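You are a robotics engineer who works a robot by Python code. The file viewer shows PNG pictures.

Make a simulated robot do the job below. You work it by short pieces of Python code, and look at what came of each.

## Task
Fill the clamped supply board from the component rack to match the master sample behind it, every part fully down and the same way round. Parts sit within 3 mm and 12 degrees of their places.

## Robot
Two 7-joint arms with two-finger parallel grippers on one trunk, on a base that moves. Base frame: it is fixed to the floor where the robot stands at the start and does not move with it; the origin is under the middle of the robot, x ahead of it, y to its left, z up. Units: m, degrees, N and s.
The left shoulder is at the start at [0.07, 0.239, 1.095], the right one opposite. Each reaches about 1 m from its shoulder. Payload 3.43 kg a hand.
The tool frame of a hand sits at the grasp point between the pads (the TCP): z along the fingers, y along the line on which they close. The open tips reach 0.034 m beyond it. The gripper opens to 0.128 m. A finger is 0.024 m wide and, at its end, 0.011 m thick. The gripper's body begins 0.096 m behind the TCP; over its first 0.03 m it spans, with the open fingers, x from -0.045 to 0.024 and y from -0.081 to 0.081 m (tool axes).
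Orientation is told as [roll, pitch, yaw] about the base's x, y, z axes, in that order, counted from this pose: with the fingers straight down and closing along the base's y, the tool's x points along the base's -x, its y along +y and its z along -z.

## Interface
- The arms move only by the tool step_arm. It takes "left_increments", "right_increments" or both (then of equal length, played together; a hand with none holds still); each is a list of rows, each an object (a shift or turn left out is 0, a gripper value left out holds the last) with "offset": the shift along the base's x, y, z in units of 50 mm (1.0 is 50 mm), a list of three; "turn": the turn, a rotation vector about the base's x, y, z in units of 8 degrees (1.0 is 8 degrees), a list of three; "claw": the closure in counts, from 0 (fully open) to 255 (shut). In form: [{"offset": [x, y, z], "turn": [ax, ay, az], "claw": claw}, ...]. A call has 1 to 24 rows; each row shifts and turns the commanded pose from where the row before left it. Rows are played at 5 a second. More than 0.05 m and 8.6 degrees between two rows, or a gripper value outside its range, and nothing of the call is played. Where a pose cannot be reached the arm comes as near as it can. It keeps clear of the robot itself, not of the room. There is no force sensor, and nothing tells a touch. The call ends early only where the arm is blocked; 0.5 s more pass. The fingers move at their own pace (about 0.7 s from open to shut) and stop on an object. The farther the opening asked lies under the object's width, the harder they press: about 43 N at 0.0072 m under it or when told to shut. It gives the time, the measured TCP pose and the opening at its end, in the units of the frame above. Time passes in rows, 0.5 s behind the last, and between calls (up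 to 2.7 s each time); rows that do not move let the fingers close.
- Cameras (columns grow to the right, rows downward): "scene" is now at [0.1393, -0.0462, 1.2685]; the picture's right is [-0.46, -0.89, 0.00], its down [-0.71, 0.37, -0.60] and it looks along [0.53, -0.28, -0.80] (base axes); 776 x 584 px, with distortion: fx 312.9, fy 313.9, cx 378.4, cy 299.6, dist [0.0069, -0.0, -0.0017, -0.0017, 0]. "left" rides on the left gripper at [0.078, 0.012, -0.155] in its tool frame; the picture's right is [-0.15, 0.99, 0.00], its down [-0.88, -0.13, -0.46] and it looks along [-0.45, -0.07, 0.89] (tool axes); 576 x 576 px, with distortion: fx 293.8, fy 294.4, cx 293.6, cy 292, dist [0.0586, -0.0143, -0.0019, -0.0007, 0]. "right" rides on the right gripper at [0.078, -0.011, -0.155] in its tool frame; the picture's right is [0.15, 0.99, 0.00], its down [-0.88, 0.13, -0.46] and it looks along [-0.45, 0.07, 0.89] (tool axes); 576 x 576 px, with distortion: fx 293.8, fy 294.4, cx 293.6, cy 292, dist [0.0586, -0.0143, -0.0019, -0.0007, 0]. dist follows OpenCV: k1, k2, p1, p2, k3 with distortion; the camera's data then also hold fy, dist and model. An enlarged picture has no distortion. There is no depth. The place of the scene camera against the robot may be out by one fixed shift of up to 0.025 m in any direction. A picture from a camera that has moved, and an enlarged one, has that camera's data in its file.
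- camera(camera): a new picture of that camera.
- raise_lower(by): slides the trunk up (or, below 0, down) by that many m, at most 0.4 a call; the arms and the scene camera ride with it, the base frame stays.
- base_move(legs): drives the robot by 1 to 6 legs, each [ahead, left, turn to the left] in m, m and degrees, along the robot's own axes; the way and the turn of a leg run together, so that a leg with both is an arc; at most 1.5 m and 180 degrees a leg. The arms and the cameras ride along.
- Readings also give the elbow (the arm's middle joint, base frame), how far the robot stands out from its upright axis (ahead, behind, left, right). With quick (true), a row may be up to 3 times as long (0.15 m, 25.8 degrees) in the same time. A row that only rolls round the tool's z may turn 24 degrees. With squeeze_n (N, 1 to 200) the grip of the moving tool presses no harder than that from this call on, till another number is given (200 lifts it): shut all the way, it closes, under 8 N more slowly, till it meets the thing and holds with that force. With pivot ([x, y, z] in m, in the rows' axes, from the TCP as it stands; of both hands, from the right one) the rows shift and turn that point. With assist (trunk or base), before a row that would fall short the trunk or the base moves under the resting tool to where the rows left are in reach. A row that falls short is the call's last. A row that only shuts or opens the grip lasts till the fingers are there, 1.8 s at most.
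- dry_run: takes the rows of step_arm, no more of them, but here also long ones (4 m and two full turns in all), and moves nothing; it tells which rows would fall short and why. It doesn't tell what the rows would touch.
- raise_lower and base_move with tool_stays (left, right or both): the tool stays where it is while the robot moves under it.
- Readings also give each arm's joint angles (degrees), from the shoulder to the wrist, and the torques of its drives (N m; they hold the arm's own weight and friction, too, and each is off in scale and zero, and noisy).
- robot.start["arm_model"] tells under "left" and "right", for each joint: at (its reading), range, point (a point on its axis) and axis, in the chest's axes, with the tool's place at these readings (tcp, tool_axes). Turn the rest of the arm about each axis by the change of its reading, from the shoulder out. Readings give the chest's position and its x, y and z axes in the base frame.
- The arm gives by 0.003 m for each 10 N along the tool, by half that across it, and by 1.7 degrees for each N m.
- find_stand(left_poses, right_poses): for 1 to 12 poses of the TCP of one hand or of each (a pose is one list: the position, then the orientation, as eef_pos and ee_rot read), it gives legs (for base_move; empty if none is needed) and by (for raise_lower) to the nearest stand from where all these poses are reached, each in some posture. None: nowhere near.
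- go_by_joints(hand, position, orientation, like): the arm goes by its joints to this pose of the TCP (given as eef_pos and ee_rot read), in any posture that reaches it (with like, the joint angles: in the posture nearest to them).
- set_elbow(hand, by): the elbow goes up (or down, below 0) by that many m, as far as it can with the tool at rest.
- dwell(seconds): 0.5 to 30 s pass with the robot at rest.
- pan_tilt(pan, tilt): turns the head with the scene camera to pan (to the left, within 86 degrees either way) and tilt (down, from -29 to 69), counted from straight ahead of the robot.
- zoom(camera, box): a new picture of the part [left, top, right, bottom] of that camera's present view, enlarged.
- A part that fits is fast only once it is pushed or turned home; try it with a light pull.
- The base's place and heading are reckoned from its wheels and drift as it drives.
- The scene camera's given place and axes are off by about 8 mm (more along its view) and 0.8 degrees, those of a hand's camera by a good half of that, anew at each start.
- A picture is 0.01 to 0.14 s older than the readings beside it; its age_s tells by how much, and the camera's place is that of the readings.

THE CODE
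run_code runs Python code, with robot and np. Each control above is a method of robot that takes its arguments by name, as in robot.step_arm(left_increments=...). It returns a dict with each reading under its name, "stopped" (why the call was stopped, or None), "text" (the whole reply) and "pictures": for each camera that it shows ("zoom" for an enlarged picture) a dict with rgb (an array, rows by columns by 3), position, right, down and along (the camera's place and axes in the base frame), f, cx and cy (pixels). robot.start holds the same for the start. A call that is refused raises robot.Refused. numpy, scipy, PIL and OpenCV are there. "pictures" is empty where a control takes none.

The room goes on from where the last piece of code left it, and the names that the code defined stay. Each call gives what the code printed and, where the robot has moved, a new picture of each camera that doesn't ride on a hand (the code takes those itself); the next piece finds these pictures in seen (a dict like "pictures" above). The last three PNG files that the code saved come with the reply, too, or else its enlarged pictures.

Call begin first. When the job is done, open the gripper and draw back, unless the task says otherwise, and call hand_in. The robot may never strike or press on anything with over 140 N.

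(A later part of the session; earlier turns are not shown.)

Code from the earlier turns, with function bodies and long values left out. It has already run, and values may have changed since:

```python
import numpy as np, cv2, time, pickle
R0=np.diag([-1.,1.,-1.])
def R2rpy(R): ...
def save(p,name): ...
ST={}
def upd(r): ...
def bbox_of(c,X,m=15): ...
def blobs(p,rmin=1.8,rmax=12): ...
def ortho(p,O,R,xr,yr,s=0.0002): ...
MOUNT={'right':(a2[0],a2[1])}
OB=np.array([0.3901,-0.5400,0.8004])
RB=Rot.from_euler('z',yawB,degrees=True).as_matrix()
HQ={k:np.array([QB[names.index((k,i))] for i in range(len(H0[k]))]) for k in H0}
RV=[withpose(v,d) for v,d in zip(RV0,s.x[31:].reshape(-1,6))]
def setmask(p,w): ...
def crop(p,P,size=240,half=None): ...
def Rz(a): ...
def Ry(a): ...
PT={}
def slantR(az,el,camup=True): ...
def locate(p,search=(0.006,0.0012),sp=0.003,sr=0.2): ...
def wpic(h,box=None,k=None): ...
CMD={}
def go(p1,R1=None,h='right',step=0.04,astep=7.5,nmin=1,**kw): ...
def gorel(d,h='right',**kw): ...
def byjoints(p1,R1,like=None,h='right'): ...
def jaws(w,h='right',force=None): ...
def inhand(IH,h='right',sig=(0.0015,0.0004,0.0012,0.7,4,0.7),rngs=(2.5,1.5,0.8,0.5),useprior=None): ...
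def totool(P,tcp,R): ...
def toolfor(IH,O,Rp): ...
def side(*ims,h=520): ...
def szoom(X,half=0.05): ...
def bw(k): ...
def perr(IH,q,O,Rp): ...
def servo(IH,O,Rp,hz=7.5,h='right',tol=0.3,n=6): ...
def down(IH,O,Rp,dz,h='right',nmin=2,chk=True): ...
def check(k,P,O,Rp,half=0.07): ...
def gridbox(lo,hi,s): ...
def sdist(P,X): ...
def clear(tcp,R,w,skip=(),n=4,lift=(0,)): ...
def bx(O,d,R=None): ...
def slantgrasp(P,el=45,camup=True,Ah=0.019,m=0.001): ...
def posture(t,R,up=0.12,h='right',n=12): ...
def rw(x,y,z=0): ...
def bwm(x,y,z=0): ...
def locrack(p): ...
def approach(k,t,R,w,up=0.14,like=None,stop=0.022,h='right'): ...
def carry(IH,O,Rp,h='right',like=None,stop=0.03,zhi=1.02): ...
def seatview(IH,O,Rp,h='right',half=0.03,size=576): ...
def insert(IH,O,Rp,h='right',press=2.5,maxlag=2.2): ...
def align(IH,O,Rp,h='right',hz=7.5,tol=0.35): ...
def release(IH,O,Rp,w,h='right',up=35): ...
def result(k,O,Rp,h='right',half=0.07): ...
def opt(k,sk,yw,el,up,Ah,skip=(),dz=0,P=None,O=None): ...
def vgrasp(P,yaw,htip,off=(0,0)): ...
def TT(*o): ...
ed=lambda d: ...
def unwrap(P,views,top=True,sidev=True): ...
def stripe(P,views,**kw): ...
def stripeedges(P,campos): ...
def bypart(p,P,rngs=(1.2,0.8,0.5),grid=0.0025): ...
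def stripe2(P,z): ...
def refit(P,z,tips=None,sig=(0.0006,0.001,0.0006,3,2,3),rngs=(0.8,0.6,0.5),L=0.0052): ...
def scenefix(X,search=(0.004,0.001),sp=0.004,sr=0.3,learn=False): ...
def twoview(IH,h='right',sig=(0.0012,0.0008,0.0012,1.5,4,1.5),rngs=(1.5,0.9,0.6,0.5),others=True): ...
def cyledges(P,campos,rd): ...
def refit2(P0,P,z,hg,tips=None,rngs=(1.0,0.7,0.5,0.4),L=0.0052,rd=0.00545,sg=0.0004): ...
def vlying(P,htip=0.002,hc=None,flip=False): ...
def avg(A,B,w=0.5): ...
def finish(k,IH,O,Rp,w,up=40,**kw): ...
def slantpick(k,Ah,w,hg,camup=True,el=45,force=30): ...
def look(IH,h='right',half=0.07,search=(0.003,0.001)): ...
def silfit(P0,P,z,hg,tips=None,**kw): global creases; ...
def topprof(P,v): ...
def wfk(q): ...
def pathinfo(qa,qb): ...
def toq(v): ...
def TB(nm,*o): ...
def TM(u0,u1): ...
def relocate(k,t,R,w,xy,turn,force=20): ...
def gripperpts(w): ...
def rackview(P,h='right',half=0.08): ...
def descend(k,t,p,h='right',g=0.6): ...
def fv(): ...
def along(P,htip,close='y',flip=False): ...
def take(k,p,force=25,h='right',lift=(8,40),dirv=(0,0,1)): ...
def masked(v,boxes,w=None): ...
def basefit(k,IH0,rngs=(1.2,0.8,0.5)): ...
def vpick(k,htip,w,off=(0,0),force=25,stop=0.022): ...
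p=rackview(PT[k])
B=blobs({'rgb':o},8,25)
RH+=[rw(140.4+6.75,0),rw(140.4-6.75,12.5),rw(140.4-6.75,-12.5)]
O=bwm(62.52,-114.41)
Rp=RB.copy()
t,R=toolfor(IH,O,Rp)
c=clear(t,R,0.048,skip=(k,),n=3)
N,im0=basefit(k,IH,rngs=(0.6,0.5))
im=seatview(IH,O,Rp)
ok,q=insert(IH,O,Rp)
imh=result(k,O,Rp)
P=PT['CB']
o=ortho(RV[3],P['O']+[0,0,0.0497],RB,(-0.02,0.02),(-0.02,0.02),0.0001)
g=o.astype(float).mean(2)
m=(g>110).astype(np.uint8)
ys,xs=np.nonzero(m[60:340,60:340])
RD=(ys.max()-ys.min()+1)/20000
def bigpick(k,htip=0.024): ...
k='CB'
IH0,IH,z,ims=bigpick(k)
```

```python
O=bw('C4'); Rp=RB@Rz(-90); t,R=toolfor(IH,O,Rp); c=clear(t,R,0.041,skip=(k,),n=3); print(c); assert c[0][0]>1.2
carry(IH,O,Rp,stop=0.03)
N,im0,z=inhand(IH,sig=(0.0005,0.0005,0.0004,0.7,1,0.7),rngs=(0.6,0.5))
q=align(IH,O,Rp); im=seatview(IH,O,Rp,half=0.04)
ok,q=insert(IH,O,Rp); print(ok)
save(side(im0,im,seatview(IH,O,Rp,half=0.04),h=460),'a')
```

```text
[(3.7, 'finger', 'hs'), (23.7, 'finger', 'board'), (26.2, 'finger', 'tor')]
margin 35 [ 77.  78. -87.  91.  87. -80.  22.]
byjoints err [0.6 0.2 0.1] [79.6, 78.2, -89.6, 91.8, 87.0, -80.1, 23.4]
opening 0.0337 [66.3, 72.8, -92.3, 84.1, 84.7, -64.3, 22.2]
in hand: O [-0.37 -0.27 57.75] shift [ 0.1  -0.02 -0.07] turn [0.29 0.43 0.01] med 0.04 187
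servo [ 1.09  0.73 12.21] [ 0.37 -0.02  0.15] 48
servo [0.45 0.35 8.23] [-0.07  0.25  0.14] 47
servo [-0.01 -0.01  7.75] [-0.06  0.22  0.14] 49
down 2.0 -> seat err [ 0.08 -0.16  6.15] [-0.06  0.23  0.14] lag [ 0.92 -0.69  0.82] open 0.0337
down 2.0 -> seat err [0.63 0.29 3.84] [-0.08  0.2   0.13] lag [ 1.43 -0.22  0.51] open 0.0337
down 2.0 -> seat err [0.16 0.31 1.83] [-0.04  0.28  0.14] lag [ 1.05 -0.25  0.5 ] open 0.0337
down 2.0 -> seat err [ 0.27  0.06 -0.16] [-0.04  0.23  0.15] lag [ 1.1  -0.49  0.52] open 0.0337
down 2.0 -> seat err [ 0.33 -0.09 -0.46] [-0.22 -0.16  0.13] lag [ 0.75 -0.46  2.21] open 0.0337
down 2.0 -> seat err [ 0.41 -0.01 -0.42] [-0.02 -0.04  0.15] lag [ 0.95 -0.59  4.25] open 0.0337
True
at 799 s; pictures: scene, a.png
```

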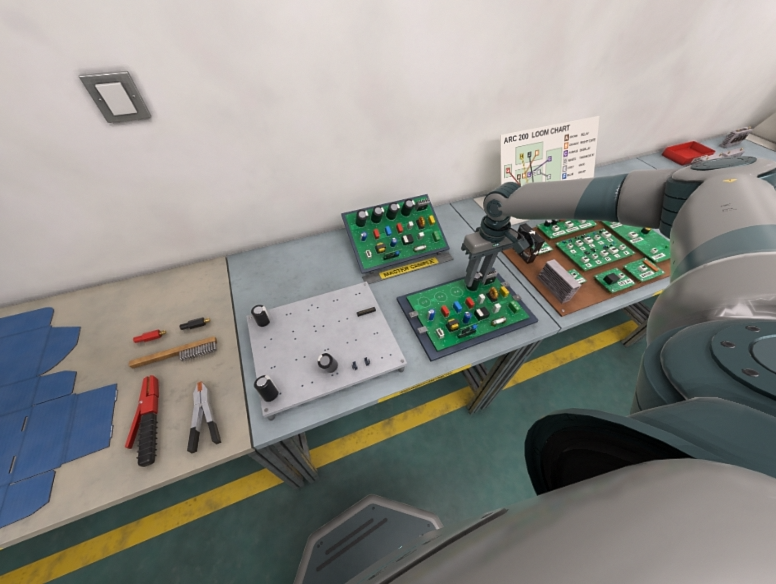

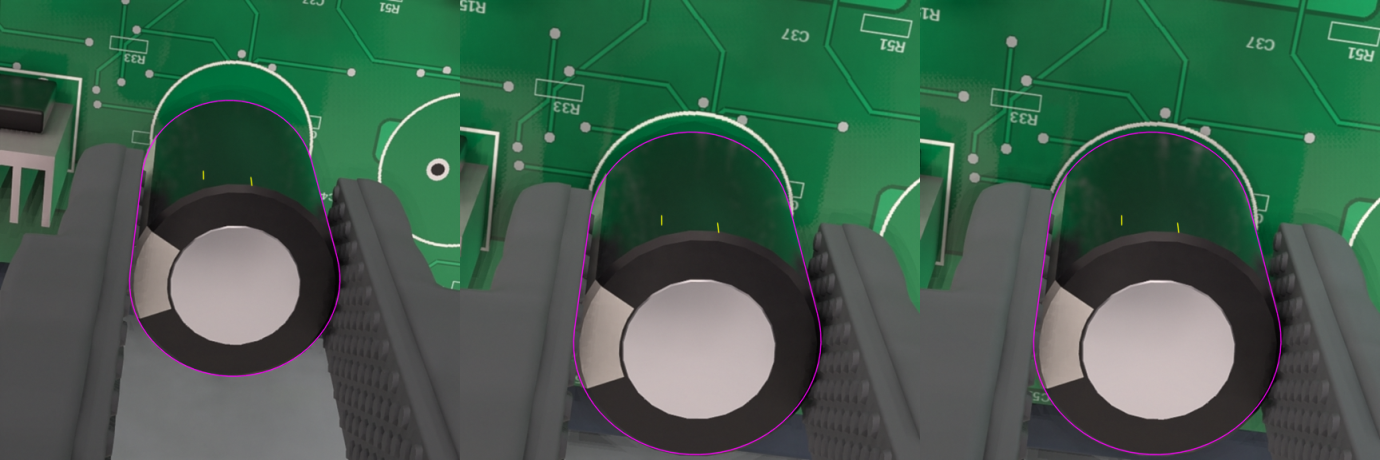

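```python
release(IH,O,Rp,0.040,up=50); imh=result(k,O,Rp)
RH+=[rw(140.4,65.2+5),rw(140.4,65.2-5)]
k='CA'; IH0,IH,z,ims=bigpick(k)
save(side(imh,*ims,h=420),'b')
O=bw('C3'); t,R=toolfor(IH,O,Rp); c=clear(t,R,0.040,skip=(k,),n=3); print(c); assert c[0][0]>1.2
carry(IH,O,Rp,stop=0.045)
N,im0,z=inhand(IH,sig=(0.0005,0.0005,0.0004,0.7,1,0.7),rngs=(0.6,0.5)); assert np.abs(N['O']-IH['O']).max()<0.0006
finish(k,IH,O,Rp,0.040,up=50)
```

```text
open 0.0397
[ 0.   0.  -8.8] [(24.0, 'finger', 'rack'), (67.4, 'finger', 'table')]
margin 33 [ 85.  13. -99.  71.  89. -79.  68.]
byjoints err [-0.9  0.3  0.4] [86.8, 13.2, -96.8, 73.7, 89.0, -81.8, 69.5]
rack fix: holes 3 3 err 0.04 shift [-0.27  1.27 -0.11]
lag [ 0.88 -0.32  0.77] [78.8, 11.2, -100.0, 67.5, 84.2, -74.7, 66.9]
rack fix: holes 4 4 err 0.08 shift [1.08 0.94 0.79]
at grasp, err [ 0.28  0.08 -0.47]
opening 0.0338
opening 0.0338 O [ 0.08  0.08 57.53]
in hand: O [-0.16 -0.09 57.41] shift [-0.24 -0.09 -0.13] turn [0.12 0.88 0.01] med 0.03 188
refit O [-0.14 -0.09 57.07] turn since grip, part axes [-0.25  0.24 -0.11] med 0.07 res [-1.  -0.6 -1.1]
top rise [-27.6, -27.6] fall [30.2, 29.9]
[(3.8, 'finger', 'CB'), (22.8, 'finger', 'board'), (30.6, 'finger', 'blu')]
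margin 34 [ 79.  75. -89.  96.  86. -81.  30.]
byjoints err [-0.8  0.2 -0.3] [78.8, 75.4, -88.1, 97.0, 85.7, -81.7, 30.7]
opening 0.0338 [67.3, 71.2, -90.6, 90.9, 81.3, -68.2, 30.3]
in hand: O [-0.07 -0.15 57.02] shift [ 0.07 -0.06 -0.06] turn [ 0.34  0.42 -0.01] med 0.03 187
servo [-0.47 -0.11 11.15] [-0.06  0.14 -0.02] 40
servo [1.05 0.45 7.7 ] [-0.05  0.11 -0.03] 38
servo [-0.12 -0.21  8.7 ] [ 0.26 -0.44 -0.03] 39
servo [-0.05 -0.47  7.85] [ 0.01  0.28 -0.04] 39
servo [-0.43 -0.31  7.48] [-0.14 -0.14 -0.02] 39
servo [0.32 0.45 6.85] [-0.13 -0.13 -0.03] 38
down 2.0 -> seat err [0.16 0.46 5.26] [-0.13 -0.12 -0.04] lag [0.12 0.34 0.25] open 0.0338
down 2.0 -> seat err [0.07 0.19 3.45] [-0.19 -0.14 -0.05] lag [0.02 0.14 0.45] open 0.0338
down 2.0 -> seat err [0.45 0.09 1.5 ] [-0.13 -0.18 -0.04] lag [ 0.36 -0.03  0.49] open 0.0338
down 2.0 -> seat err [ 0.33  0.07 -0.38] [ 0.11  0.04 -0.03] lag [ 0.47 -0.29  0.62] open 0.0338
down 2.0 -> seat err [ 0.33  0.08 -0.43] [ 0.16  0.06 -0.02] lag [ 0.49 -0.35  2.57] open 0.0338
seated True
open 0.0398
at 836 s; pictures: scene, b.png, a.png
```

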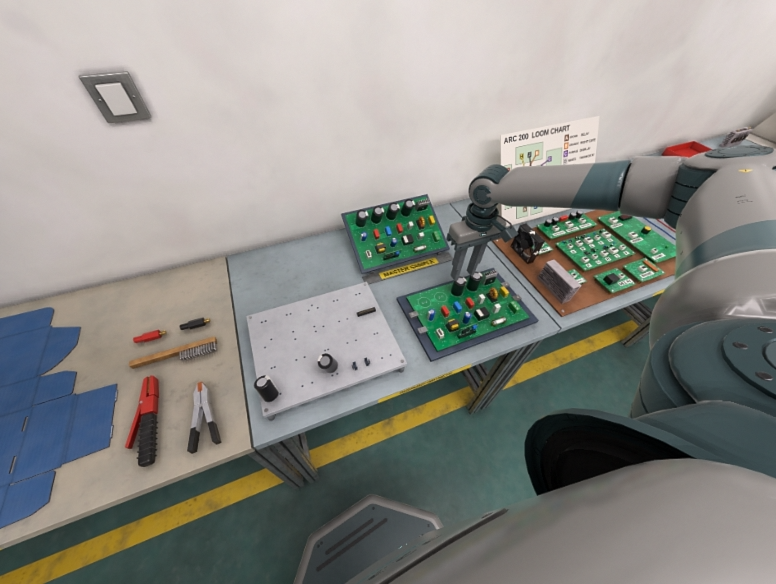

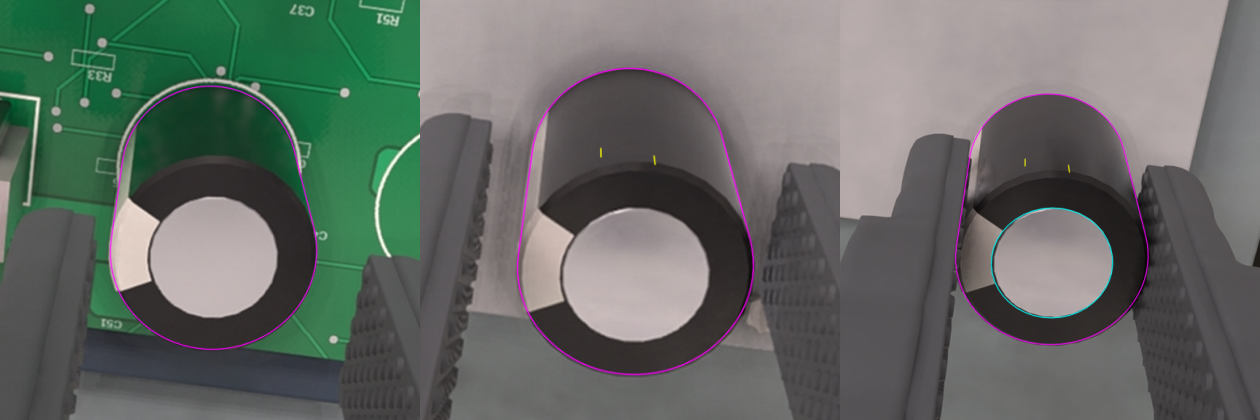

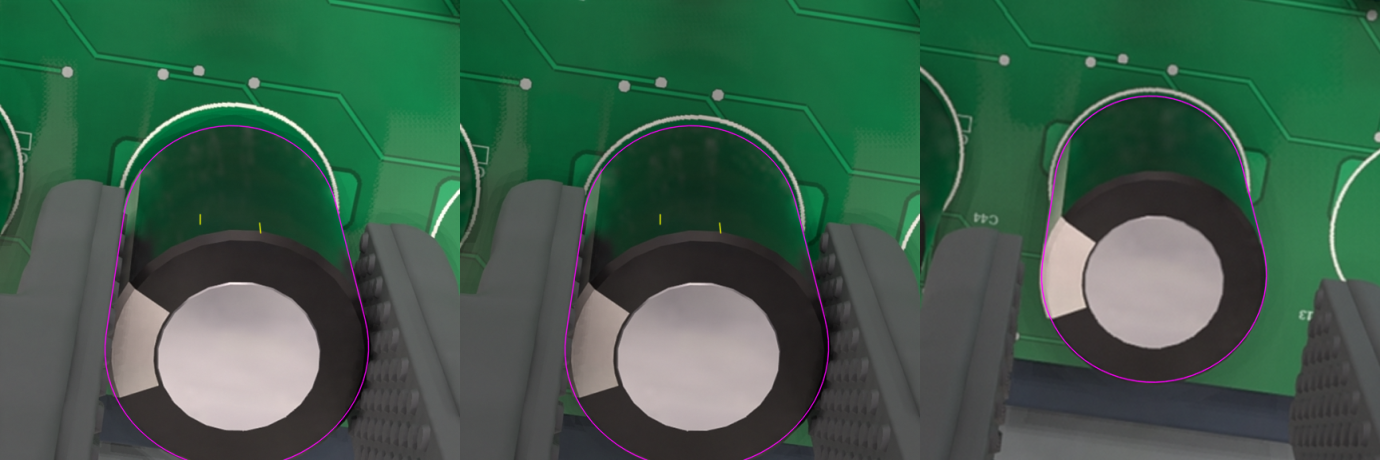

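```python
k='CC'; IH0,IH,z,ims=bigpick(k)
save(side(*ims,h=520),'a')
```

```text
[ -0.5  16.9 119.7] [(24.7, 'finger', 'rack'), (28.8, 'finger', 'rstop1')]
margin 21 [  94.   21. -114.  123.   74.  -85.  -15.]
byjoints err [-1.5 -0.1  0.3] [95.3, 22.6, -110.6, 125.6, 77.4, -88.4, -15.5]
rack fix: holes 4 3 err 0.05 shift [-0.33 -0.39  0.17]
lag [-0.72 -0.17 -0.07] [84.9, 20.4, -117.6, 119.0, 64.9, -83.6, -14.6]
rack fix: holes 4 3 err 0.06 shift [-0.95  0.08  0.31]
at grasp, err [-0.48 -0.15  0.72]
opening 0.0336
opening 0.0336 O [-0.21 -0.44 58.72]
in hand: O [ 0.28 -0.19 58.72] shift [ 0.49 -0.19  0.  ] turn [ 0.02  0.13 -0.01] med 0.03 190
refit O [ 0.24 -0.19 58.68] turn since grip, part axes [0.15 0.07 0.32] med 0.11 res [ 1.4 -0.4 -0.1]
top rise [-26.8, -27.0] fall [30.0, 29.8]
at 848 s; pictures: scene, a.png
```

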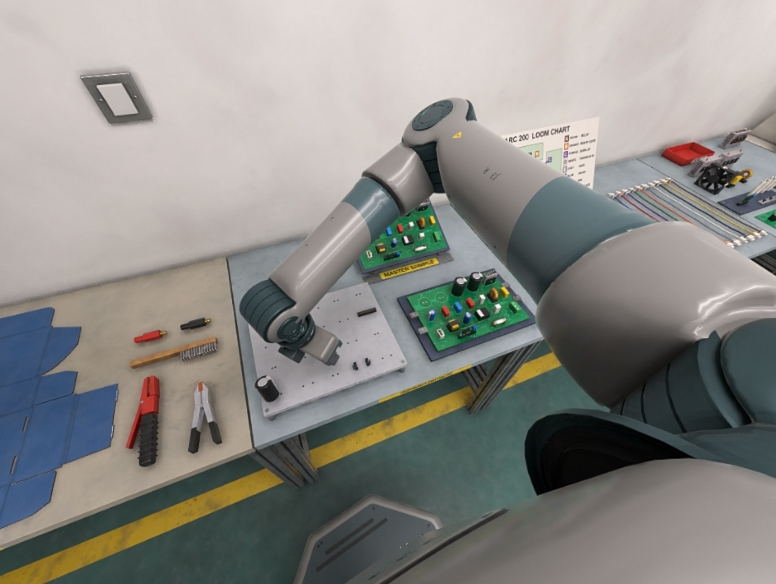

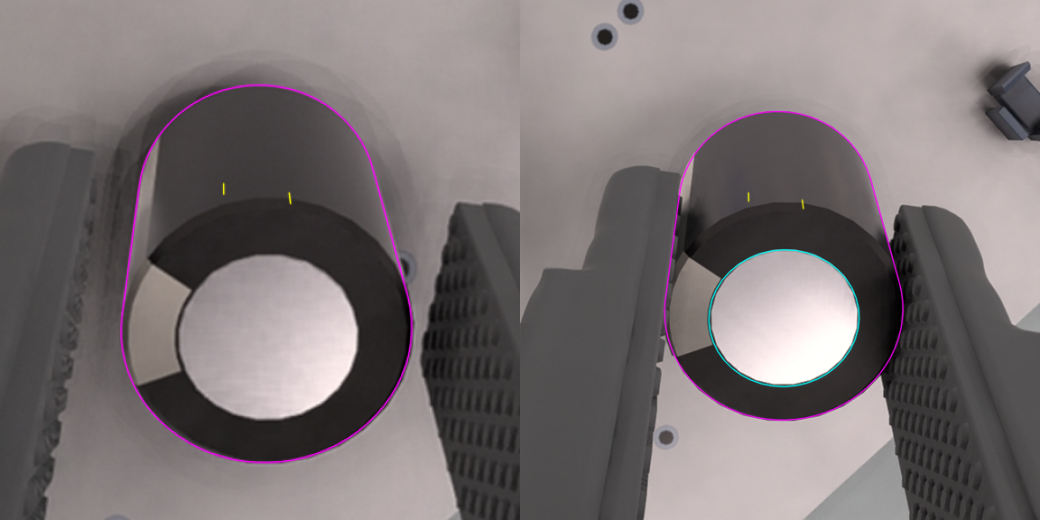

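```python
O=bw('C2'); t,R=toolfor(IH,O,Rp); c=clear(t,R,0.040,skip=(k,),n=3); print(c); assert c[0][0]>1.2
carry(IH,O,Rp,stop=0.045)
N,im0,z=inhand(IH,sig=(0.0005,0.0005,0.0004,0.7,1,0.7),rngs=(0.6,0.5)); assert np.abs(N['O']-IH['O']).max()<0.0006
ok=finish(k,IH,O,Rp,0.040,up=50); assert ok
k='CD'; IH0,IH,z,ims=bigpick(k)
save(side(*ims,h=520),'b')
```

```text
[(3.7, 'finger', 'CA'), (24.6, 'finger', 'board'), (31.2, 'finger', 'blu')]
margin 34 [ 82.  72. -92. 100.  86. -81.  38.]
byjoints err [-0.5 -0.7  0. ] [81.7, 72.2, -90.1, 101.6, 85.6, -82.8, 38.6]
opening 0.0333 [69.6, 68.0, -92.7, 95.0, 79.8, -69.4, 38.1]
in hand: O [ 0.31 -0.24 58.72] shift [ 0.07 -0.06  0.04] turn [0.12 0.08 0.02] med 0.03 187
servo [ 0.58 -0.75 11.51] [-0.18 -0.09  0.12] 30
servo [-0.68  0.71  8.07] [ 0.54  0.32 -0.38] 31
servo [-0.27  0.38  7.73] [-0.13  0.05  0.13] 32
servo [-1.03 -0.13  7.08] [-0.15 -0.    0.11] 29
servo [-1.29 -0.31  7.42] [-0.15  0.02  0.11] 30
servo [-0.18  0.18  7.61] [ 0.37 -0.06 -0.38] 32
down 2.0 -> seat err [0.16 0.43 6.11] [ 0.4  -0.03 -0.37] lag [0.75 0.06 1.28] open 0.0333
down 2.0 -> seat err [-0.1   0.21  4.  ] [ 0.37 -0.11 -0.36] lag [ 0.4  -0.12  1.16] open 0.0333
down 2.0 -> seat err [0.11 0.24 3.56] [ 0.37 -0.16 -0.39] lag [ 0.56 -0.1   2.73] open 0.0333
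down 2.0 -> seat err [0.09 0.21 3.34] [ 0.46 -0.19 -0.42] lag [ 0.51 -0.23  4.51] open 0.0333
BLOCKED at 3.34
seated False
Traceback (most recent call last):
  File "code116", line 5, in <module>
    ok=finish(k,IH,O,Rp,0.040,up=50); assert ok
                                             ^^
AssertionError
at 866 s; pictures: scene, a.png
```

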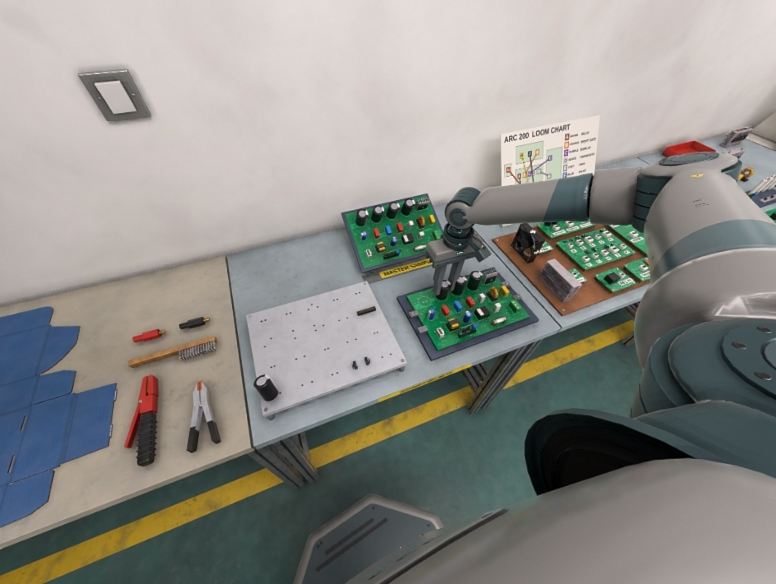

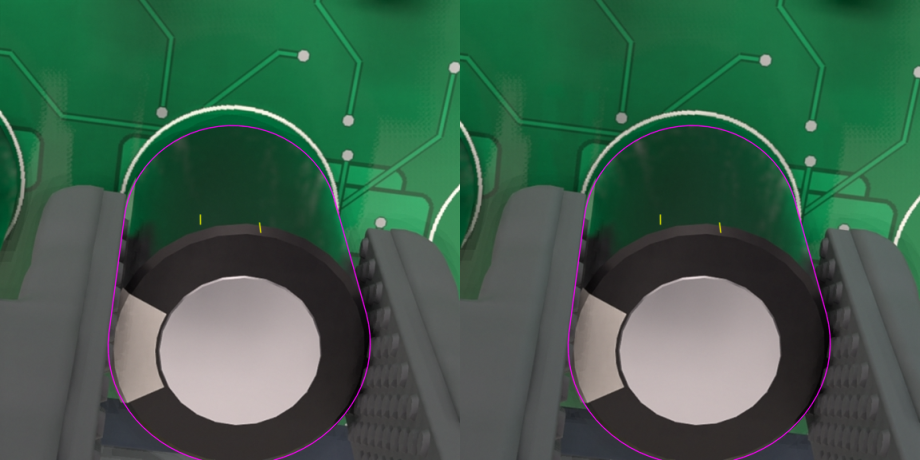

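```python
gorel([0,0,10],nmin=3)
def restripe(IH):
    N,im,z=inhand(IH,sig=(0.0005,0.0005,0.0004,0.7,1,0.7),rngs=(0.6,0.5))
    z2=dict(z); z2.pop('mask'); u,d=stripe(N,[z2],sidev=False)['top']
    a=(np.mean(u)+np.mean(d))/2-1.1; print('stripe turn',round(a,1)); return dict(N,R=N['R']@Rz(a)),a,im
N,a_,im=restripe(IH); print(ST['right_opening'])
save(im,'a')
```

```text
in hand: O [ 0.43 -0.18 58.7 ] shift [0.18 0.01 0.02] turn [-0.2   0.21 -0.  ] med 0.07 166
top rise [-22.7, -22.7] fall [34.9, 34.9]
stripe turn 5.0
0.0333
at 867 s; pictures: scene, a.png
```

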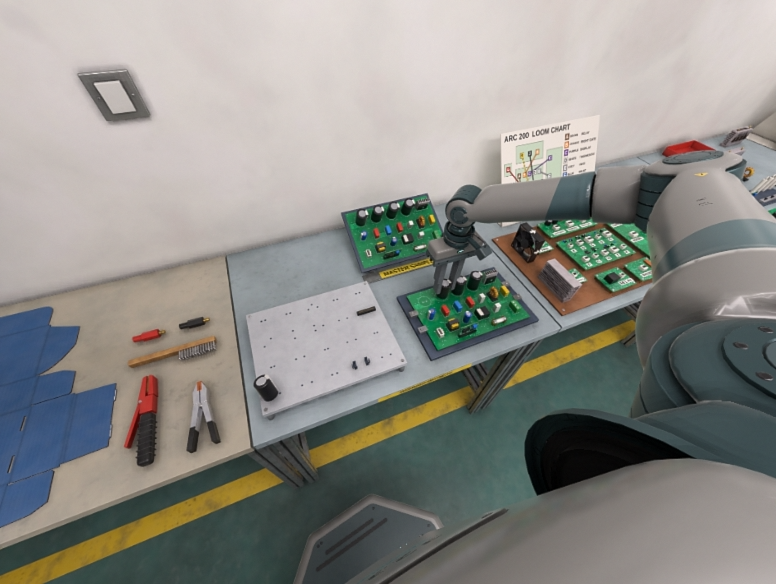

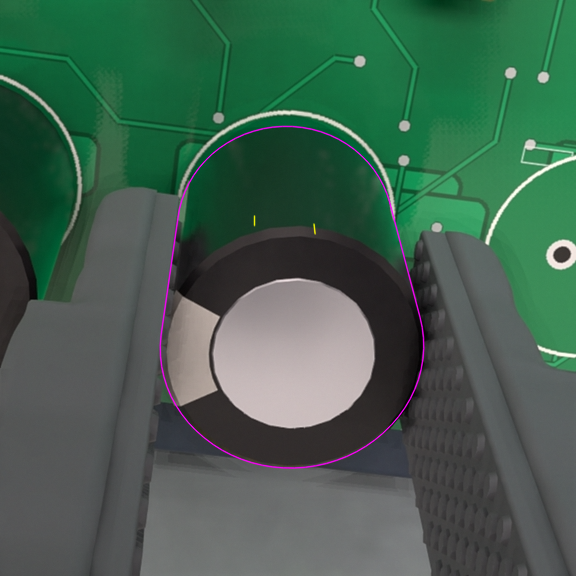

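```python
IH=dict(IH,R=IH['R']@Rz(a_),O=(IH['O']+N['O'])/2)
t,R=toolfor(IH,O,Rp); c=clear(t,R,0.040,skip=(k,),n=3); print(c); assert c[0][0]>1.2
go(toolfor(IH,O+[0,0,0.013],Rp)[0],R,nmin=3)
N,a_,im=restripe(IH)
if abs(a_)>1.5: IH=dict(IH,R=IH['R']@Rz(a_))
ok=finish(k,IH,O,Rp,0.040,up=50)
```

```text
[(3.5, 'finger', 'CA'), (24.6, 'finger', 'board'), (28.9, 'finger', 'blu')]
in hand: O [ 0.41 -0.2  58.7 ] shift [ 0.07 -0.02  0.  ] turn [ 0.04  0.2  -0.  ] med 0.04 167
top rise [-27.5, -27.6] fall [29.3, 29.4]
stripe turn -0.2
servo [-0.4   0.42 12.51] [-0.37 -0.12  0.08] 34
servo [ 0.57 -0.43  7.88] [ 0.14 -0.22 -0.4 ] 33
servo [-0.42  0.09  7.26] [-0.12  0.57  0.13] 30
servo [0.1  0.04 7.73] [ 0.19 -0.03  0.12] 33
down 2.0 -> seat err [-0.07  0.25  5.82] [0.18 0.05 0.13] lag [ 0.33 -0.22  0.86] open 0.0333
down 2.0 -> seat err [0.14 0.59 3.82] [0.22 0.01 0.15] lag [0.49 0.08 0.86] open 0.0333
down 2.0 -> seat err [0.07 0.04 1.77] [ 0.17 -0.04  0.13] lag [ 0.37 -0.41  0.81] open 0.0333
down 2.0 -> seat err [ 0.24  0.09 -0.07] [0.18 0.01 0.12] lag [ 0.6  -0.37  0.97] open 0.0333
down 2.0 -> seat err [0.21 0.14 0.02] [0.12 0.15 0.07] lag [ 0.72 -0.25  3.05] open 0.0333
down 2.0 -> seat err [ 0.24  0.14 -0.02] [0.12 0.07 0.05] lag [ 0.67 -0.26  5.02] open 0.0333
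seated True
open 0.0405
at 879 s; pictures: scene, a.png
```

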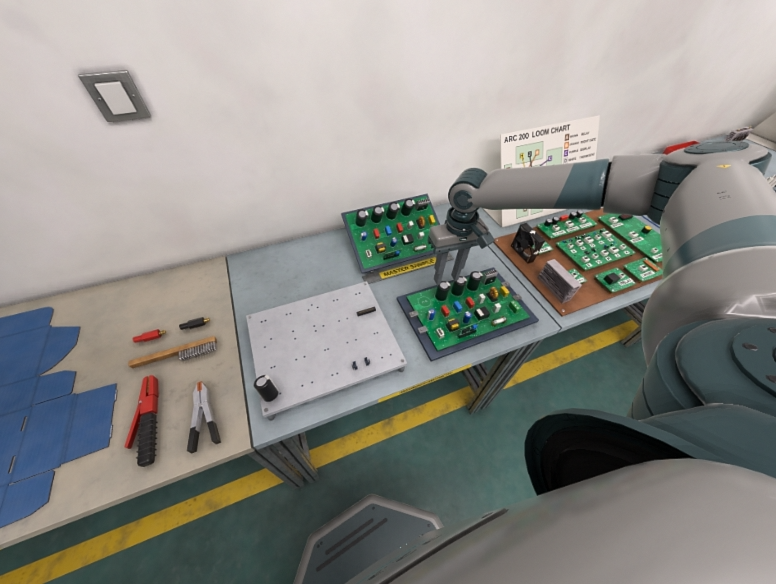

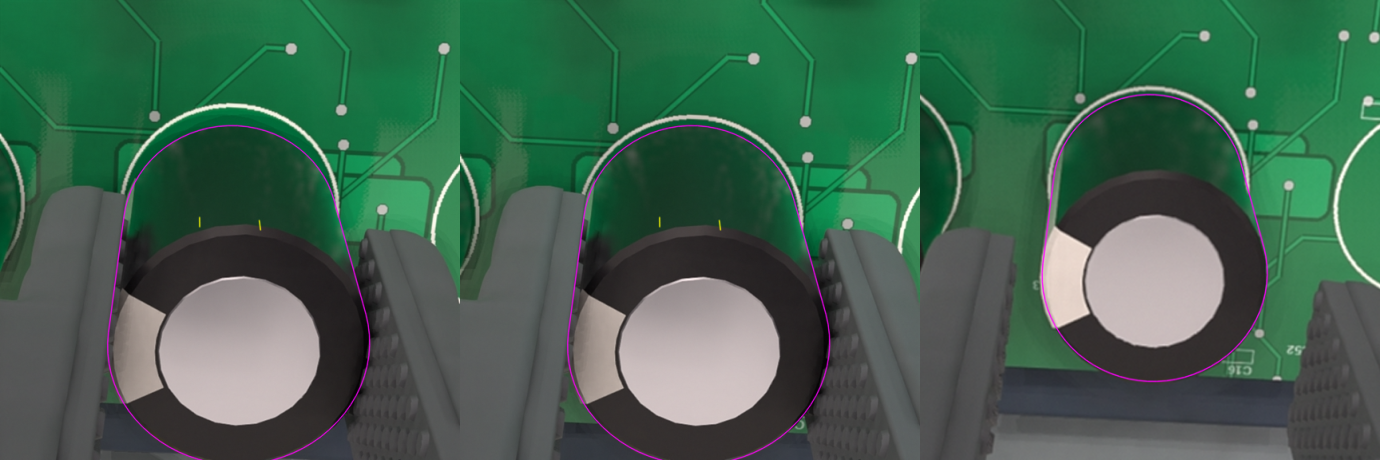

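```python
k='CD'; IH0,IH,z,ims=bigpick(k)
O=bw('C1'); t,R=toolfor(IH,O,Rp); c=clear(t,R,0.040,skip=(k,),n=3); print(c); assert c[0][0]>1.2
carry(IH,O,Rp,stop=0.045)
N,a_,im=restripe(IH); assert np.abs(N['O']-IH['O']).max()<0.0007
save(side(*ims,im,h=420),'b')
IH=dict(IH,R=IH['R']@Rz(a_),O=(IH['O']+N['O'])/2)
go(toolfor(IH,O+[0,0,0.02],Rp)[0],toolfor(IH,O,Rp)[1],nmin=3)
N,a_,im=restripe(IH); assert abs(a_)<1.5
ok=finish(k,IH,O,Rp,0.040,up=50)
```

```text
[-0.8 16.5 13.3] [(24.8, 'finger', 'rack'), (67.9, 'finger', 'table')]
margin 32 [  88.   10. -105.   93.  102.  -82.   67.]
byjoints err [1.2 0.1 0.3] [89.8, 11.0, -101.2, 95.3, 103.8, -85.2, 69.1]
rack fix: holes 2 2 err 0.4 shift [0.01 0.55 0.61]
by part: shift [-0.01  0.7   0.22] med 0.09 188
lag [ 0.49 -0.17 -1.3 ] [80.9, 9.1, -106.4, 89.4, 95.9, -79.3, 65.6]
rack fix: holes 2 2 err 0.2 shift [-0.18  0.32  0.48]
by part: shift [-0.18  0.25 -0.02] med 0.1 180
at grasp, err [0.02 0.09 0.12]
opening 0.0338
opening 0.0338 O [-0.03  0.18 58.12]
in hand: O [-0.19  0.06 58.1 ] shift [-0.15  0.06 -0.02] turn [-0.26  0.16  0.01] med 0.03 188
refit O [-0.22  0.12 58.12] turn since grip, part axes [-0.02  0.61 -0.3 ] med 0.07 res [-0.5 -0.7  0. ]
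top rise [-26.4, -26.4] fall [31.3, 31.0]
[(3.7, 'finger', 'CC'), (16.7, 'finger', 'cL2'), (23.6, 'finger', 'board')]
margin 33 [ 84.  68. -95. 104.  85. -82.  45.]
byjoints err [-0.2  0.5 -0.2] [83.5, 67.8, -92.9, 105.4, 84.3, -82.9, 46.2]
opening 0.0337 [71.2, 63.7, -95.4, 98.4, 76.9, -70.2, 45.7]
in hand: O [-0.2   0.04 58.12] shift [ 0.01 -0.09 -0.  ] turn [ 0.34  0.17 -0.  ] med 0.03 186
top rise [-26.5, -26.6] fall [30.4, 30.2]
stripe turn 0.8
in hand: O [-0.13 -0.   58.1 ] shift [ 0.08 -0.08 -0.02] turn [ 0.38  0.27 -0.01] med 0.04 181
top rise [-27.4, -27.5] fall [29.5, 29.4]
stripe turn -0.1
servo [-0.17 -0.17 12.47] [-0.08  0.03 -0.19] 24
servo [0.04 0.17 7.94] [-0.07  0.15  0.33] 23
down 2.0 -> seat err [-0.22  0.39  6.2 ] [0.   0.18 0.34] lag [ 0.75 -0.07  1.32] open 0.0337
down 2.0 -> seat err [-0.1   0.33  3.57] [-0.    0.12  0.33] lag [ 0.8  -0.12  0.69] open 0.0337
down 2.0 -> seat err [-0.23  0.07  1.8 ] [-0.05  0.13  0.32] lag [ 0.69 -0.33  0.91] open 0.0337
down 2.0 -> seat err [-0.04  0.01  0.46] [0.2  0.12 0.3 ] lag [ 0.88 -0.66  1.59] open 0.0338
down 2.0 -> seat err [-0.02  0.03  0.43] [0.19 0.11 0.35] lag [ 0.88 -0.63  3.55] open 0.0338
down 2.0 -> seat err [0.02 0.03 0.48] [0.16 0.01 0.35] lag [ 0.82 -0.6   5.6 ] open 0.0338
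seated True
open 0.0398
at 908 s; pictures: scene, b.png, a.png
```

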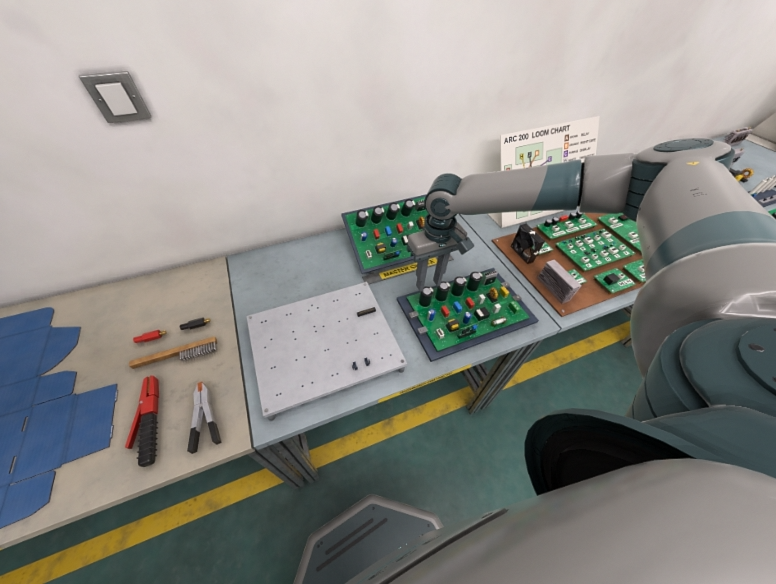

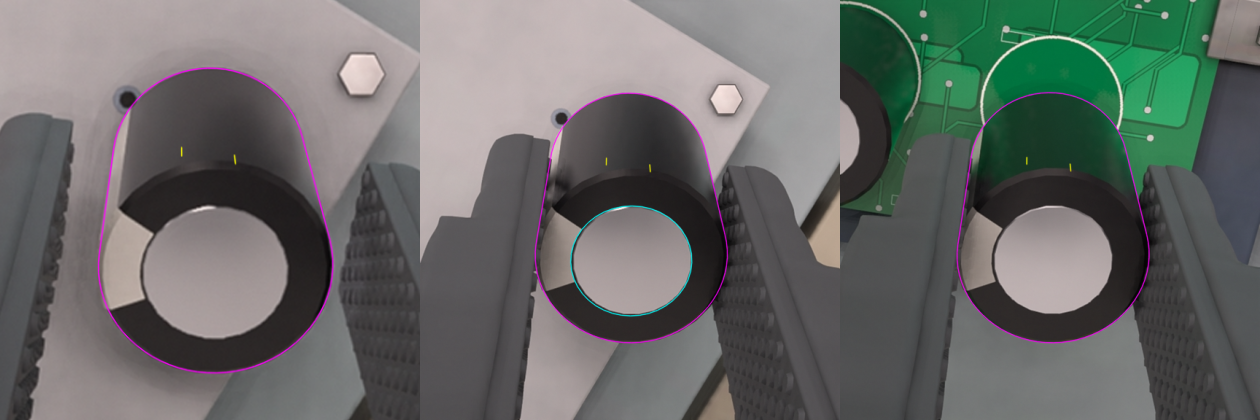

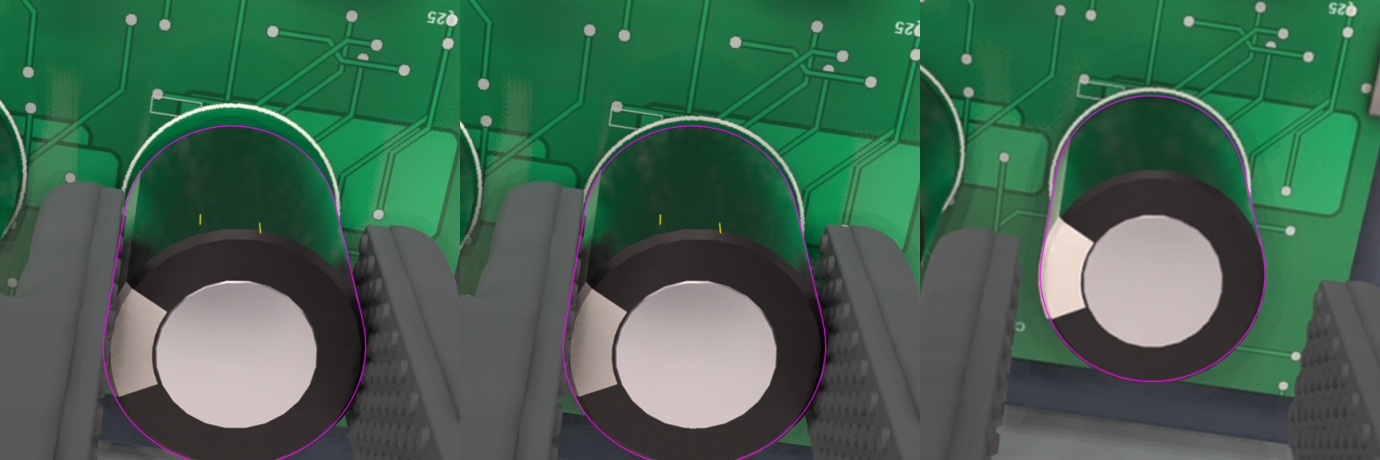

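```python
go(CMD['right'][0]+[0,0,0.06]); jaws(0.128)
def survey(R,dist,k_=4,c=None):
    c=OB+[0,0,0.01] if c is None else c
    dirv=np.array([-0.10,0.03,1.0]); dirv/=np.linalg.norm(dirv)
    t=c-R@(MOUNT['right'][0]+dirv*dist); cl_=clear(t,R,0.128,n=1); ps=posture(t,R,up=0.05); print(t,cl_,[round(o[0]) for o in ps[:1]])
    return t,R,cl_[0][0],ps
cands={'top':survey(RB@Ry(4)@R0,0.33),'right':survey(slantR(-99,42,False),0.36),'left':survey(slantR(81,45,False),0.36),'front':survey(slantR(171,50,False),0.34),'back':survey(RB@Rz(180)@Ry(-18)@R0,0.33)}
```

```text
[ 0.4468 -0.5405  0.9742] [(89.9, 'finger', 'CB')] [31]
[ 0.3643 -0.6561  0.9732] [(95.5, 'finger', 'CB')] [23]
[ 0.4145 -0.4325  0.9792] [(97.1, 'finger', 'CD')] [3]
[ 0.3118 -0.5196  0.9742] [(97.8, 'finger', 'card')] [4]
[ 0.3981 -0.5495  0.9833] [(103.8, 'finger', 'CC')] [18]
at 910 s; pictures: scene
```

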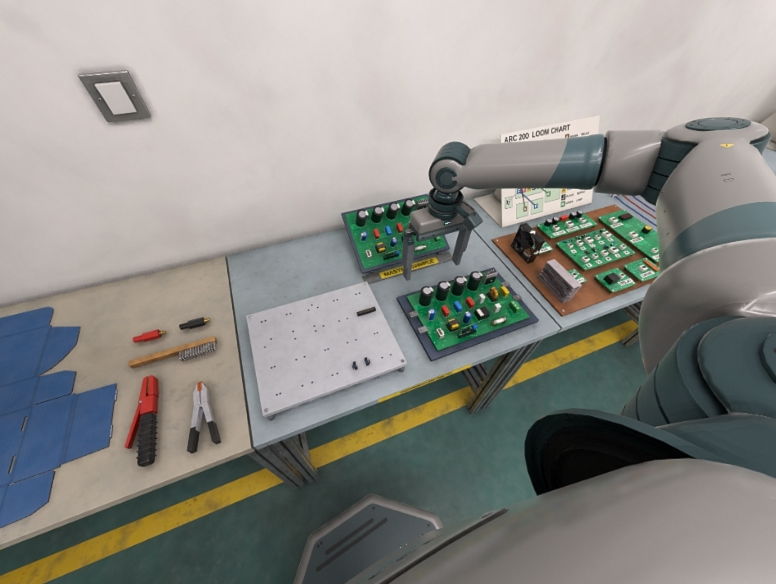

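```python
cands['front']=survey(slantR(171,60,False),0.34)
XA=np.array([bwm(x_,y_,z_) for x_ in (-90,85) for y_ in (-145,135) for z_ in (0,35)])
FIN={}
def shoot(nm):
    t,R,c_,ps=cands[nm]; byjoints(t+[0,0,0.04],R,ps[0][1]); go(t); upd(robot.dwell(seconds=0.5))
    b=bbox_of('right',XA,3); b[3]=min(b[3],350)
    q=locate(wpic('right',b,3.5),search=(0.005,0.001)); setmask(q,0.128); FIN[nm]=q; print(nm,q['inl'],q['err']); go(t+[0,0,0.04])
for nm in ('top','front','right'): shoot(nm)
save(FIN['top']['rgb'][::-1,::-1],'a'); save(FIN['front']['rgb'][::-1,::-1],'b'); save(FIN['right']['rgb'][::-1,::-1],'c')
```

```text
[ 0.3411 -0.5243  0.9857] [(111.7, 'finger', 'card')] [10]
byjoints err [ 1.3 -0.3 -0.4] [80.8, 73.3, -91.3, 95.5, 88.5, -83.6, 30.9]
top 179 0.06667580535789312
byjoints err [ 0.1 -0.7 -0. ] [54.6, 100.0, -80.8, 134.1, 47.0, -49.7, 61.9]
front 157 0.09821443061314805
byjoints err [ 0.5 -1.7 -1.3] [32.9, 80.8, -48.1, 58.1, 136.5, -90.9, -113.9]
right 135 0.10923771999617785
at 926 s; pictures: scene, a.png, b.png, c.png
```

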